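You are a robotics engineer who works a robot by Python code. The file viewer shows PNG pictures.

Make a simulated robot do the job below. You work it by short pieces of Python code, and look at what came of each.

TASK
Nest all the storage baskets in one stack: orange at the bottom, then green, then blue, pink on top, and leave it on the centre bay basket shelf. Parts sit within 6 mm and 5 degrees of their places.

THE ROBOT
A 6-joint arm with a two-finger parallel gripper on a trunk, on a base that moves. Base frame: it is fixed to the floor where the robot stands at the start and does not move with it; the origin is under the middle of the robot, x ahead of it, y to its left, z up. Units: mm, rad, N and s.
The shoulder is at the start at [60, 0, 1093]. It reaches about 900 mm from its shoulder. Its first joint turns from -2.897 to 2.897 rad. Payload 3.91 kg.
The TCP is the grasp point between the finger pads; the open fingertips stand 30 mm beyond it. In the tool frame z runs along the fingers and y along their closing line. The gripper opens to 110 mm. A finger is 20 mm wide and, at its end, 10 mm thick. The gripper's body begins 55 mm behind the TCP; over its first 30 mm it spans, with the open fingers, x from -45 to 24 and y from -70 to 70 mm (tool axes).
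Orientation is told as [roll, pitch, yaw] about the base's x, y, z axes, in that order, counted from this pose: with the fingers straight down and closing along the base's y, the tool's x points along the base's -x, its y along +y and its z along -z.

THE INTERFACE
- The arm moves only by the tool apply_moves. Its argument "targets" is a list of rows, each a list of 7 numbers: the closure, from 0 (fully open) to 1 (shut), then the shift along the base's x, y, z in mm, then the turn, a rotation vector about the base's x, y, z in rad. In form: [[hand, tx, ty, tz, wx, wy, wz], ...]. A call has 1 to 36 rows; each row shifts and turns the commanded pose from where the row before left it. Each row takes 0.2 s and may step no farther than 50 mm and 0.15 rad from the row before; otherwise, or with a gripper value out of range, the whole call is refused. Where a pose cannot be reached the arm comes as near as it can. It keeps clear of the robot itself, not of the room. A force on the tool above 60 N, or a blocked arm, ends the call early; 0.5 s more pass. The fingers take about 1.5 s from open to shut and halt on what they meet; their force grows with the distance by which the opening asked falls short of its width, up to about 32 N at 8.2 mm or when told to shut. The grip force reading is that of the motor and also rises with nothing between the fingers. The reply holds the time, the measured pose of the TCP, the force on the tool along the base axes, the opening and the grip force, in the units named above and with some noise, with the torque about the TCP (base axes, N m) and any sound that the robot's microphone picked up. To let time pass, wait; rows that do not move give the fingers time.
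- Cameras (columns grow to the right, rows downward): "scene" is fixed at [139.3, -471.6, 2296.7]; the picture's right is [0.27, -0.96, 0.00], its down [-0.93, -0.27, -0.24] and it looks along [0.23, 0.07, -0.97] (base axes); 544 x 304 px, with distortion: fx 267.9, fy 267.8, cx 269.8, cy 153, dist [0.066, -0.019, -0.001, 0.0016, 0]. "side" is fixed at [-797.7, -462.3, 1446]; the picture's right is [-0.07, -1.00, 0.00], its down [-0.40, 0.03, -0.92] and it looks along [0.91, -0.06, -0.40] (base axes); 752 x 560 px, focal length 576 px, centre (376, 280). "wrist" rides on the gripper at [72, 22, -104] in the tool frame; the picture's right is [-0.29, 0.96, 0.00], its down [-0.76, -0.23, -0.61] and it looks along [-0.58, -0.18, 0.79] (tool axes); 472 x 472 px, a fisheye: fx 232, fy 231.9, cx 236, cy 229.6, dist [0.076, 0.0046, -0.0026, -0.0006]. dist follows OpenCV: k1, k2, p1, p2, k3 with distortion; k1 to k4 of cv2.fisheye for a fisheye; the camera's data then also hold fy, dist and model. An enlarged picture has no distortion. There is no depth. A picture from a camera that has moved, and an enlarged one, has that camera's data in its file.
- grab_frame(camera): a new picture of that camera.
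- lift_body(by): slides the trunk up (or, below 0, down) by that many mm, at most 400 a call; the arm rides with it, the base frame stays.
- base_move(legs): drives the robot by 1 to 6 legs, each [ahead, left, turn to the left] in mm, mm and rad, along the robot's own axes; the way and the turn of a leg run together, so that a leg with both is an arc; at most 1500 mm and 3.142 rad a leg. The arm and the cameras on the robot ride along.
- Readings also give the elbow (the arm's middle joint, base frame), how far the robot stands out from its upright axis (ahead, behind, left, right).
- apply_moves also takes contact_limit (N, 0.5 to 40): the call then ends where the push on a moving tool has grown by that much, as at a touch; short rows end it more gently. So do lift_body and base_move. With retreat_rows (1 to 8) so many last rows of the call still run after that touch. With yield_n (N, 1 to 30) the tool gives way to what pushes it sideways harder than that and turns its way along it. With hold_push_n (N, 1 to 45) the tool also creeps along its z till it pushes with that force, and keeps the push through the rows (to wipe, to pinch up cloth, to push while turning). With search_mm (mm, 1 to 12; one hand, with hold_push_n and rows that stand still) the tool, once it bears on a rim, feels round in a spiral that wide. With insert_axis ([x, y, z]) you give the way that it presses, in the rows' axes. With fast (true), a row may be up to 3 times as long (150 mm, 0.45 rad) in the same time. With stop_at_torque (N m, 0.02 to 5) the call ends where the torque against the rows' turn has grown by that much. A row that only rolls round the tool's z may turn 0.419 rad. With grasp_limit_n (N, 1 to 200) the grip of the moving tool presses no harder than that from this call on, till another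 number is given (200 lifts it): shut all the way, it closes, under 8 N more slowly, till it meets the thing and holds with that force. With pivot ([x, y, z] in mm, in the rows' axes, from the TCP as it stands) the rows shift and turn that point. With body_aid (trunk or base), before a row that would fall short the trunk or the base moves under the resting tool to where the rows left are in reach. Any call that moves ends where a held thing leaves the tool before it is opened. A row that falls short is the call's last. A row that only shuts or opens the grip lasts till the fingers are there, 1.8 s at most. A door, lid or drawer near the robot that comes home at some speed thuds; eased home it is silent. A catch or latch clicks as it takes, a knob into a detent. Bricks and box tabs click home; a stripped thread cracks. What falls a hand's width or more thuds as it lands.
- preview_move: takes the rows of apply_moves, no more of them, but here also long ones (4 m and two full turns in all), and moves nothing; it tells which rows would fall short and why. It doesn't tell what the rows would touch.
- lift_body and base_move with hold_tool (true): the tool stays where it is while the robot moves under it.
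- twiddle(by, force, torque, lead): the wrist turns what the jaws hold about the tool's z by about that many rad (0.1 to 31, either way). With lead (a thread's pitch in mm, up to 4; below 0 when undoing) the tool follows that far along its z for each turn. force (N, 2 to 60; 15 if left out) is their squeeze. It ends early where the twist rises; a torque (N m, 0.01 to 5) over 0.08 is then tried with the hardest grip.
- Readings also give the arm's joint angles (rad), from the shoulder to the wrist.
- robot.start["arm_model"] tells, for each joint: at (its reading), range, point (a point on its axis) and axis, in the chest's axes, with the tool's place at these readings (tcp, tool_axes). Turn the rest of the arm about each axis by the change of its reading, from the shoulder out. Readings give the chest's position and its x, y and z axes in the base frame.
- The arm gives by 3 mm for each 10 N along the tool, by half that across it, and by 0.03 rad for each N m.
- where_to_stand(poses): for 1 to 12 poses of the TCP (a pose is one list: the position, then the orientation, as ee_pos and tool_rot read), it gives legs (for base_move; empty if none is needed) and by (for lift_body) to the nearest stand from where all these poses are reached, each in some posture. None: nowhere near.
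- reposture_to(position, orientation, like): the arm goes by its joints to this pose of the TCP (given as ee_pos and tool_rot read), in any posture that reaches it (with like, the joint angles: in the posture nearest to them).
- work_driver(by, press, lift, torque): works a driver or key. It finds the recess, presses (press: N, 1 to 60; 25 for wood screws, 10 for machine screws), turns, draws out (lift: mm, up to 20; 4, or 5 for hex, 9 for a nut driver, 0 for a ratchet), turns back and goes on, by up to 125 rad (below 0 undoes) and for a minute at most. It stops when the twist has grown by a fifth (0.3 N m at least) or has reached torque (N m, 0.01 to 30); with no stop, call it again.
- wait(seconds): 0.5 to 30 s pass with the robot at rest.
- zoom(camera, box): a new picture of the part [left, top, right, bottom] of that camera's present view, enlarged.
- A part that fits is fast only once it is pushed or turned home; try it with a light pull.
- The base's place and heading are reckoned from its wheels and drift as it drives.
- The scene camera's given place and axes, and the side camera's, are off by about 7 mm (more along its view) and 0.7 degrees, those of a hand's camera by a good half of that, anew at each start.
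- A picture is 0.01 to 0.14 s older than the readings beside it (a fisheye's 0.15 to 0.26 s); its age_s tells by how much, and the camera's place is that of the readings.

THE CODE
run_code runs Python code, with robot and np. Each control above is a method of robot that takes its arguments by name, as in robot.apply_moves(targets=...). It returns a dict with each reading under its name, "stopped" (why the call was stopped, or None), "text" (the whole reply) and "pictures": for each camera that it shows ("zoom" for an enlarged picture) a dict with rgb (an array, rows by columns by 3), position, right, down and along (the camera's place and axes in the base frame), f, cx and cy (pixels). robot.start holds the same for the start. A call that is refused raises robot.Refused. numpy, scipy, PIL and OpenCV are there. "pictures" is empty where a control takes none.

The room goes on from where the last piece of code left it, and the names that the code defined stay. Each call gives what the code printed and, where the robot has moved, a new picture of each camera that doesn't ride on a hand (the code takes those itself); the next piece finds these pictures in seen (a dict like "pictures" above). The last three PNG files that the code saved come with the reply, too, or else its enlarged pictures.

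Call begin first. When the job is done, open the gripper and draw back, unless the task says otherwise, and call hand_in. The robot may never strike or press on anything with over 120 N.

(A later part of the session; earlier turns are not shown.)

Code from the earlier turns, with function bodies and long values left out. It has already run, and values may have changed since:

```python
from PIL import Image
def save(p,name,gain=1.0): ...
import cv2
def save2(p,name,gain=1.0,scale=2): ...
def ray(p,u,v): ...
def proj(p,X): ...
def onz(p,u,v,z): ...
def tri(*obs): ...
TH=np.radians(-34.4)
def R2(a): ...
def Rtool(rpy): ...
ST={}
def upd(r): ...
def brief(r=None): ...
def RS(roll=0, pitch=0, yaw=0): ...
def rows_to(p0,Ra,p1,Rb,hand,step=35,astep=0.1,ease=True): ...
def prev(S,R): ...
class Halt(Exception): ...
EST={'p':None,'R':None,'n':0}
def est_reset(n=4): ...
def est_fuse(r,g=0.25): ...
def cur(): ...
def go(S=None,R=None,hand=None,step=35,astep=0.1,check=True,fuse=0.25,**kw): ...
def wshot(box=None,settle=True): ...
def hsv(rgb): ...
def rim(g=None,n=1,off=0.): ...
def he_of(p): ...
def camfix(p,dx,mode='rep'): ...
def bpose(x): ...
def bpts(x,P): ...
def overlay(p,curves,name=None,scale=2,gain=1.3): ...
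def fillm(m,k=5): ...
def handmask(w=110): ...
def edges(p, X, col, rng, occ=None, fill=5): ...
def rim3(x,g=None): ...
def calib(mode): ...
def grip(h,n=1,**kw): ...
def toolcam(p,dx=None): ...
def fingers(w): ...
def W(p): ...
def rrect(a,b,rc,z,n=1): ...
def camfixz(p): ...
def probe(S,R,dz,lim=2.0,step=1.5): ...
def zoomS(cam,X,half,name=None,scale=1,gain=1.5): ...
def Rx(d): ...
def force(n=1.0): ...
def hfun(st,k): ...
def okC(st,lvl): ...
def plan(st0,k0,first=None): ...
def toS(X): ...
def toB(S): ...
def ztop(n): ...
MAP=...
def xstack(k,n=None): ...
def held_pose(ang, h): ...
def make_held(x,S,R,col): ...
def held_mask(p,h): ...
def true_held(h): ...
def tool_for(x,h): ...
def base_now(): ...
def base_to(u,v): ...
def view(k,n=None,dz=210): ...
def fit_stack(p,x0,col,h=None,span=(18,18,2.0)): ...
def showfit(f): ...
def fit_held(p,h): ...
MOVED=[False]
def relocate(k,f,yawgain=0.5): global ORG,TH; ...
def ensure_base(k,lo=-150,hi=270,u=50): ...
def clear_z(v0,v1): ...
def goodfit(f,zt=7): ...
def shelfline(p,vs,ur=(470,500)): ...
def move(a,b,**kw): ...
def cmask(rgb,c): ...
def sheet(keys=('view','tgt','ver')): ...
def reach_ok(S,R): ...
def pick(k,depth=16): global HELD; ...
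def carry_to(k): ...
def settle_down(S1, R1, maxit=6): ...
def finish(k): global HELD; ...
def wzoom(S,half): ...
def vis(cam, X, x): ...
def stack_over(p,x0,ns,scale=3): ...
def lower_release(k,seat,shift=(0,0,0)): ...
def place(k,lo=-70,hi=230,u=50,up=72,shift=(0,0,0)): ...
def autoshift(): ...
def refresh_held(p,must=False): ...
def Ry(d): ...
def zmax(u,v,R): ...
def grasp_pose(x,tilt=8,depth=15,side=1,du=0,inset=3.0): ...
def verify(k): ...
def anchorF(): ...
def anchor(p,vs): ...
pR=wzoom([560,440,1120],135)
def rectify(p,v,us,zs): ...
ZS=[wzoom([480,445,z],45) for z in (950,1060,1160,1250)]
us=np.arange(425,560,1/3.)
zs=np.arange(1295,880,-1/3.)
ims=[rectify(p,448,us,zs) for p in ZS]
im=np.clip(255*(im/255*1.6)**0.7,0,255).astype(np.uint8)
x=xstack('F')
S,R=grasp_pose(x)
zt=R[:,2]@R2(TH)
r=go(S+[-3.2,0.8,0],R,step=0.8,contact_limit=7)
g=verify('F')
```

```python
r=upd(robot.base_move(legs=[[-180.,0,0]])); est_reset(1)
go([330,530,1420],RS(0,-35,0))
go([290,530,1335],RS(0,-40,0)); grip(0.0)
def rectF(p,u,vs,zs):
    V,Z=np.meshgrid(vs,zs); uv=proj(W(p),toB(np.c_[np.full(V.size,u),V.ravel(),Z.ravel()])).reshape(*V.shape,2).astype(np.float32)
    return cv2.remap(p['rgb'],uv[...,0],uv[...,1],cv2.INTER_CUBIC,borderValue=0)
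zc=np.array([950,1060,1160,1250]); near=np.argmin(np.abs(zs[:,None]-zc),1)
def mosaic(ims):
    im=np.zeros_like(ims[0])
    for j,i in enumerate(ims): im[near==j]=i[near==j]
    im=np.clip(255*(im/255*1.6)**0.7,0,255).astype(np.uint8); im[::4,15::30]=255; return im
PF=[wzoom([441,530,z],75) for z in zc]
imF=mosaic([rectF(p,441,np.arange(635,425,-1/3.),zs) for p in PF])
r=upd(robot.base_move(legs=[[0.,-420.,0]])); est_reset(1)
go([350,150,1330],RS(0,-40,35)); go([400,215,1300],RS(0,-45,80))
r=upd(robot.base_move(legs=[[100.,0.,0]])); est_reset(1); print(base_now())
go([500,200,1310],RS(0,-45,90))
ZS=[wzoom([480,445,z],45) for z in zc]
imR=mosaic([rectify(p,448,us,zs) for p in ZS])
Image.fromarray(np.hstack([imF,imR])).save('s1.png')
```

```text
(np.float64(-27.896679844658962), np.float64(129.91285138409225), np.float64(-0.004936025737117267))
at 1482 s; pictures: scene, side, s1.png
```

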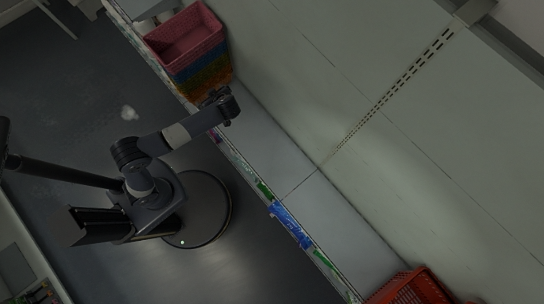

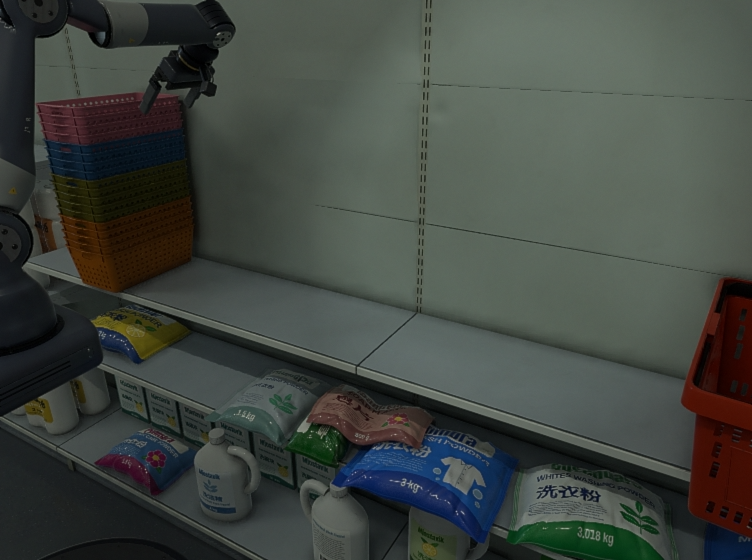

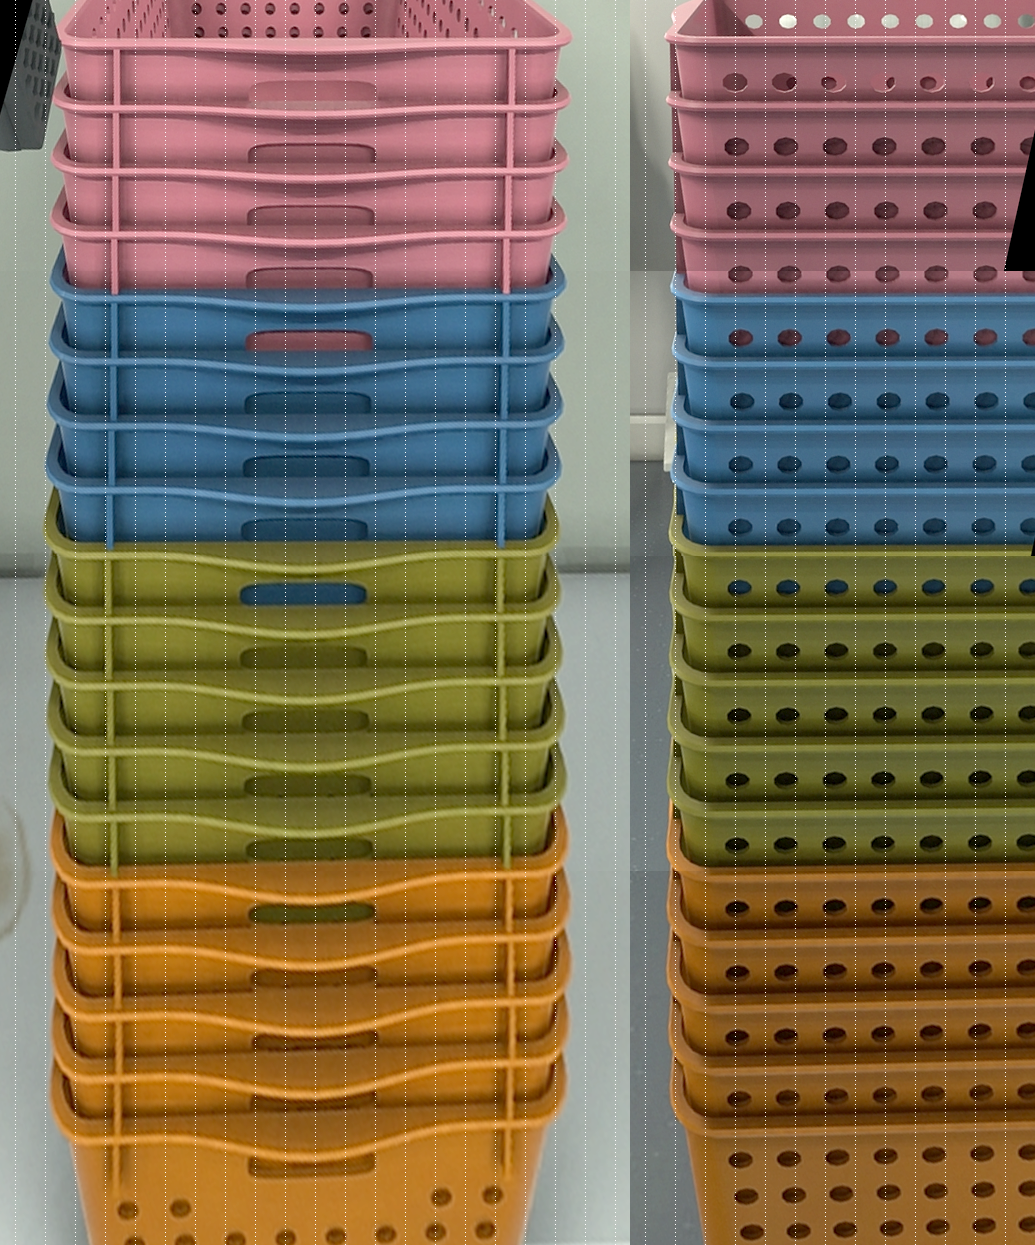

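```python
go([450,150,1380],RS(0,-30,45)); go([440,100,1400],RS(0,-20,0))
r=upd(robot.base_move(legs=[[0.,-640.,0]])); est_reset(1); print(base_now(),r['stopped'])
go([400,-800,1420],RS(0,-35,-60)); p=wshot(); save2(p,'s1.png',1.2,2)
go([400,-520,1350],RS(0,-20,0))
r=upd(robot.base_move(legs=[[-80.,450.,0]])); est_reset(1); print(base_now(),r['stopped'])
go([290,-60,1000],RS(0,-25,0)); p=wshot(); save2(p,'s2.png',1.2,2)
go([280,-60,1250],RS(0,-25,0)); print(ST['stands out'])
```

```text
(np.float64(-26.1031580006415), np.float64(-500.00539194546485), np.float64(0.009063974262882746)) None
(np.float64(-114.8658787999607), np.float64(-40.93813173591542), np.float64(0.011063974262882748)) None
[418.0, 296.0, 296.0, 296.0]
at 1507 s; pictures: scene, side, s1.png, s2.png
```

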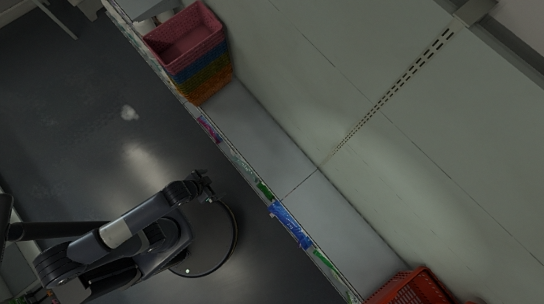

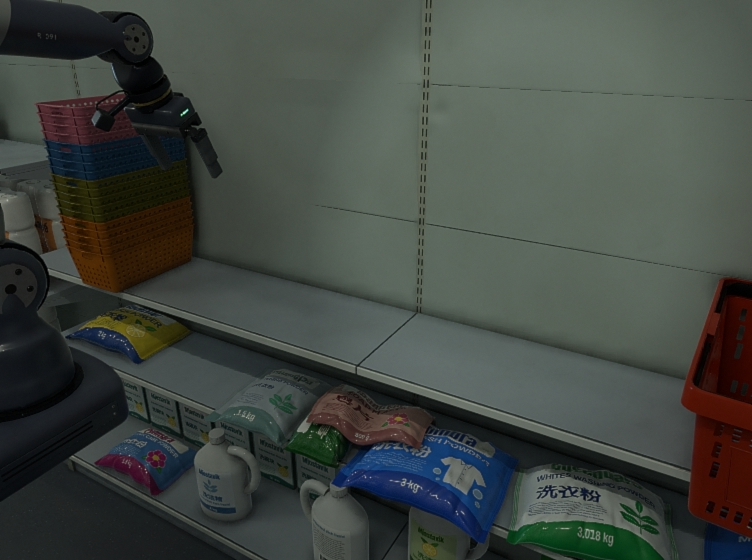

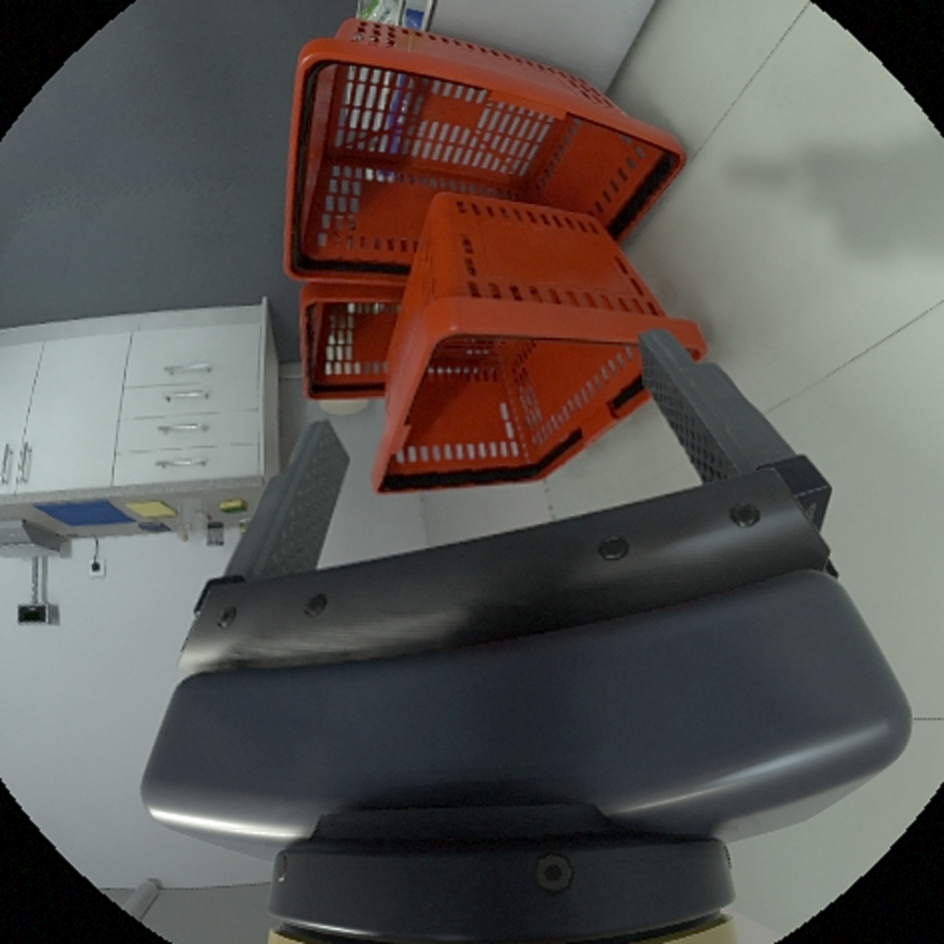

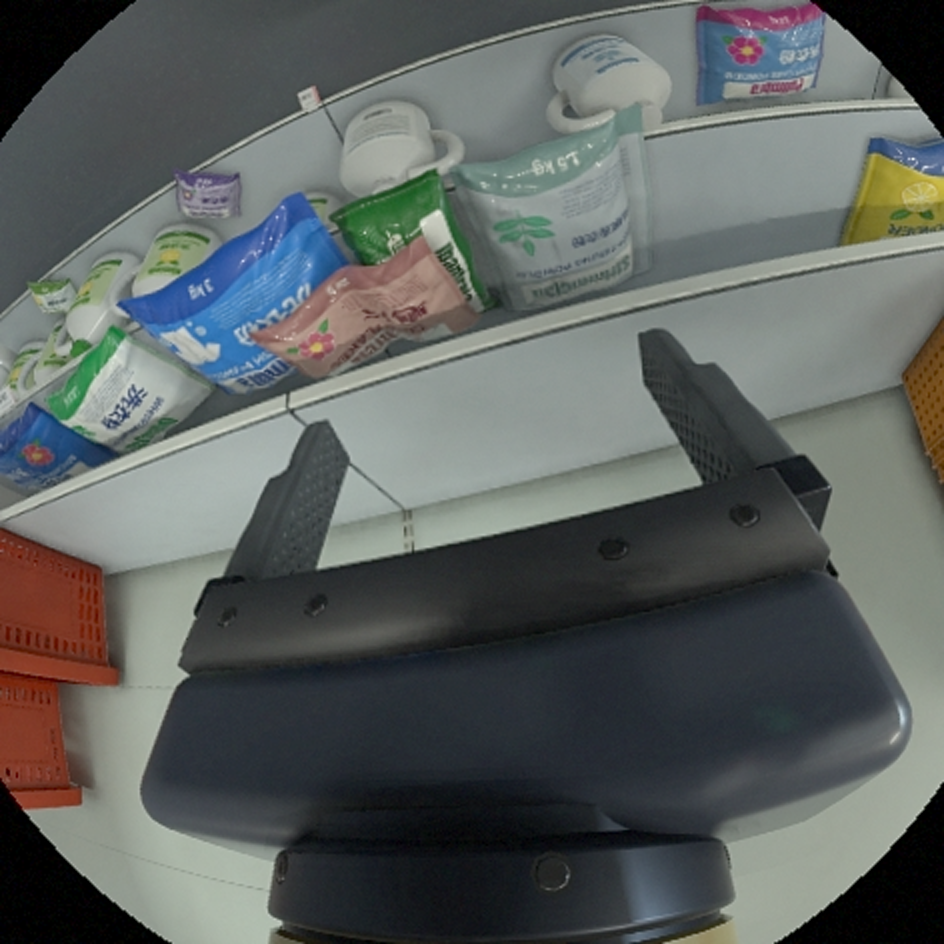

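```python
r=upd(robot.base_move(legs=[[0.,600.,0]])); est_reset(1)
upd(robot.wait(seconds=10)); brief()
now=robot.grab_frame(camera='side')['pictures']['side']['rgb']; s0=robot.start['pictures']['side']['rgb']
d=np.abs(cv2.GaussianBlur(now,(0,0),1).astype(int)-cv2.GaussianBlur(s0,(0,0),1).astype(int)).max(2)
b=lambda a:np.clip(255*(a/255*1.5)**0.7,0,255).astype(np.uint8)
Image.fromarray(np.hstack([b(now),np.clip(d*5,0,255).astype(np.uint8)[...,None].repeat(3,2)])).save('s1.png')
zoomS('side',[570,520,1045],108,'s3.png',1);
```

```text
t 1521.1 S [ 273.58  538.09 1248.9 ] rot [0.0, -0.436, -0.604] F [0.1, -0.3, 0.3] T [0.04, 0.03, 0.0] w 109.8 gf 0.1 stop None
at 1521 s; pictures: scene, side, s1.png, s3.png
```

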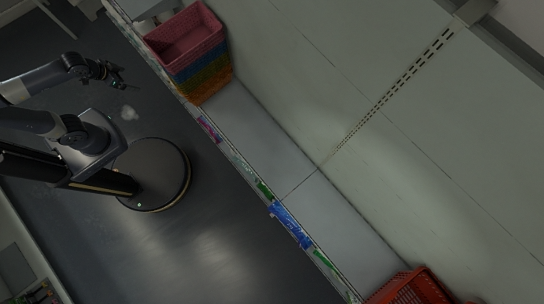

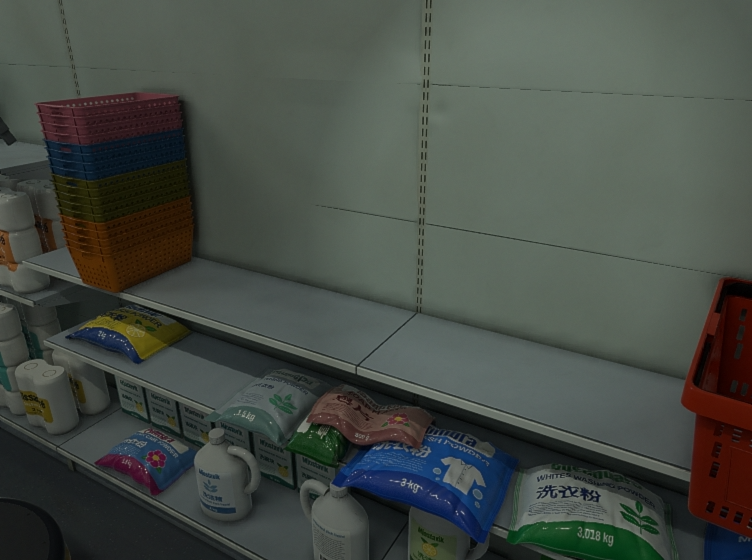

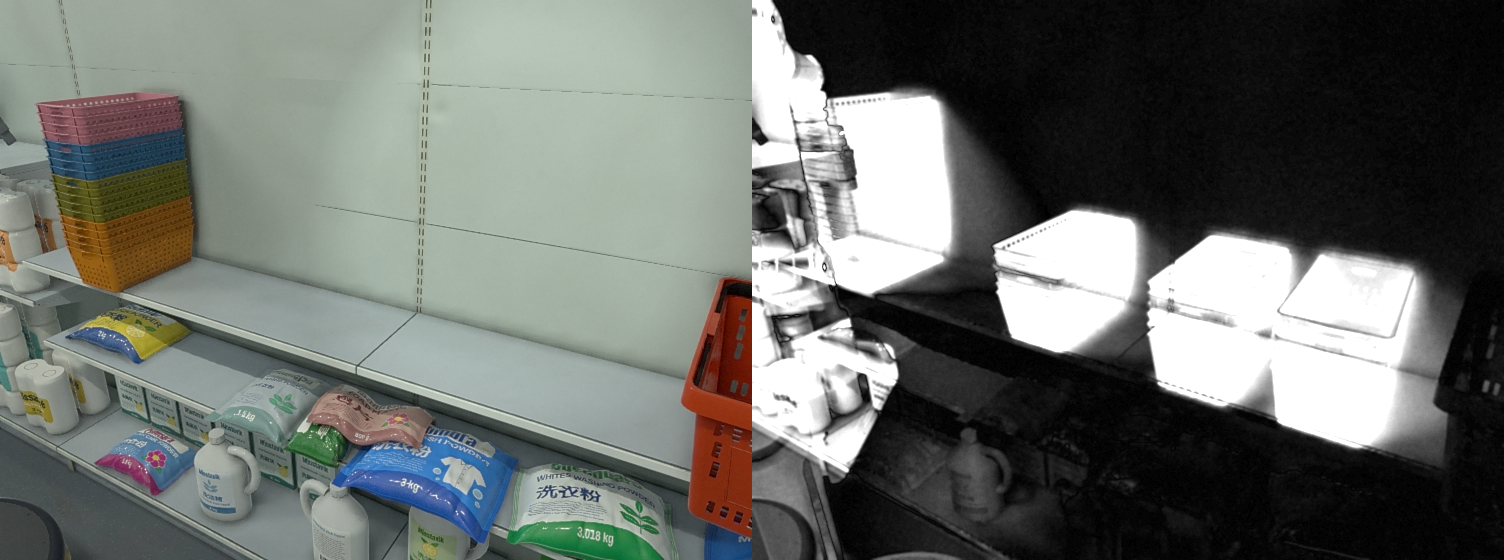

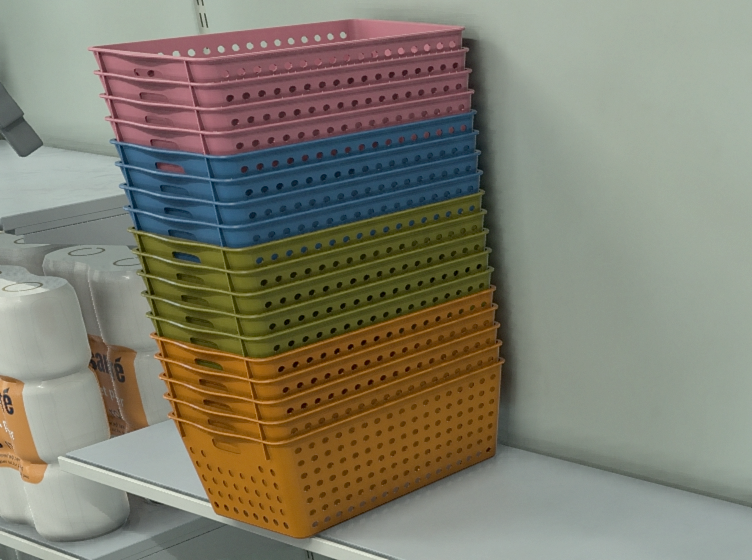

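```python
r=upd(robot.base_move(legs=[[0.,-450.,0]])); brief(r)
```

```text
t 1524.0 S [ 276.31   84.02 1249.1 ] rot [0.001, -0.437, -0.601] F [-0.2, 0.4, -0.2] T [0.01, 0.02, 0.01] w 109.8 gf 0.1 stop None
at 1524 s; pictures: scene, side
```

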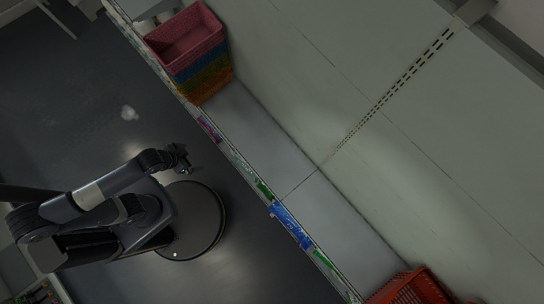

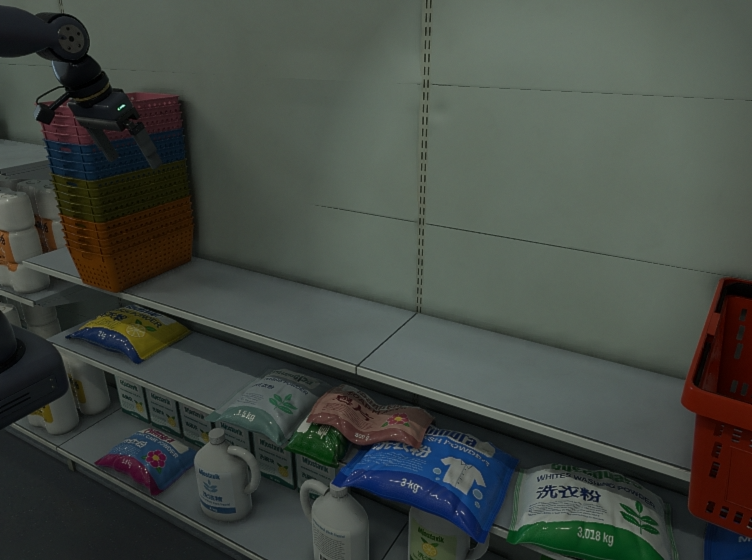

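Request:
hand_in()

```text
Handed in.
```

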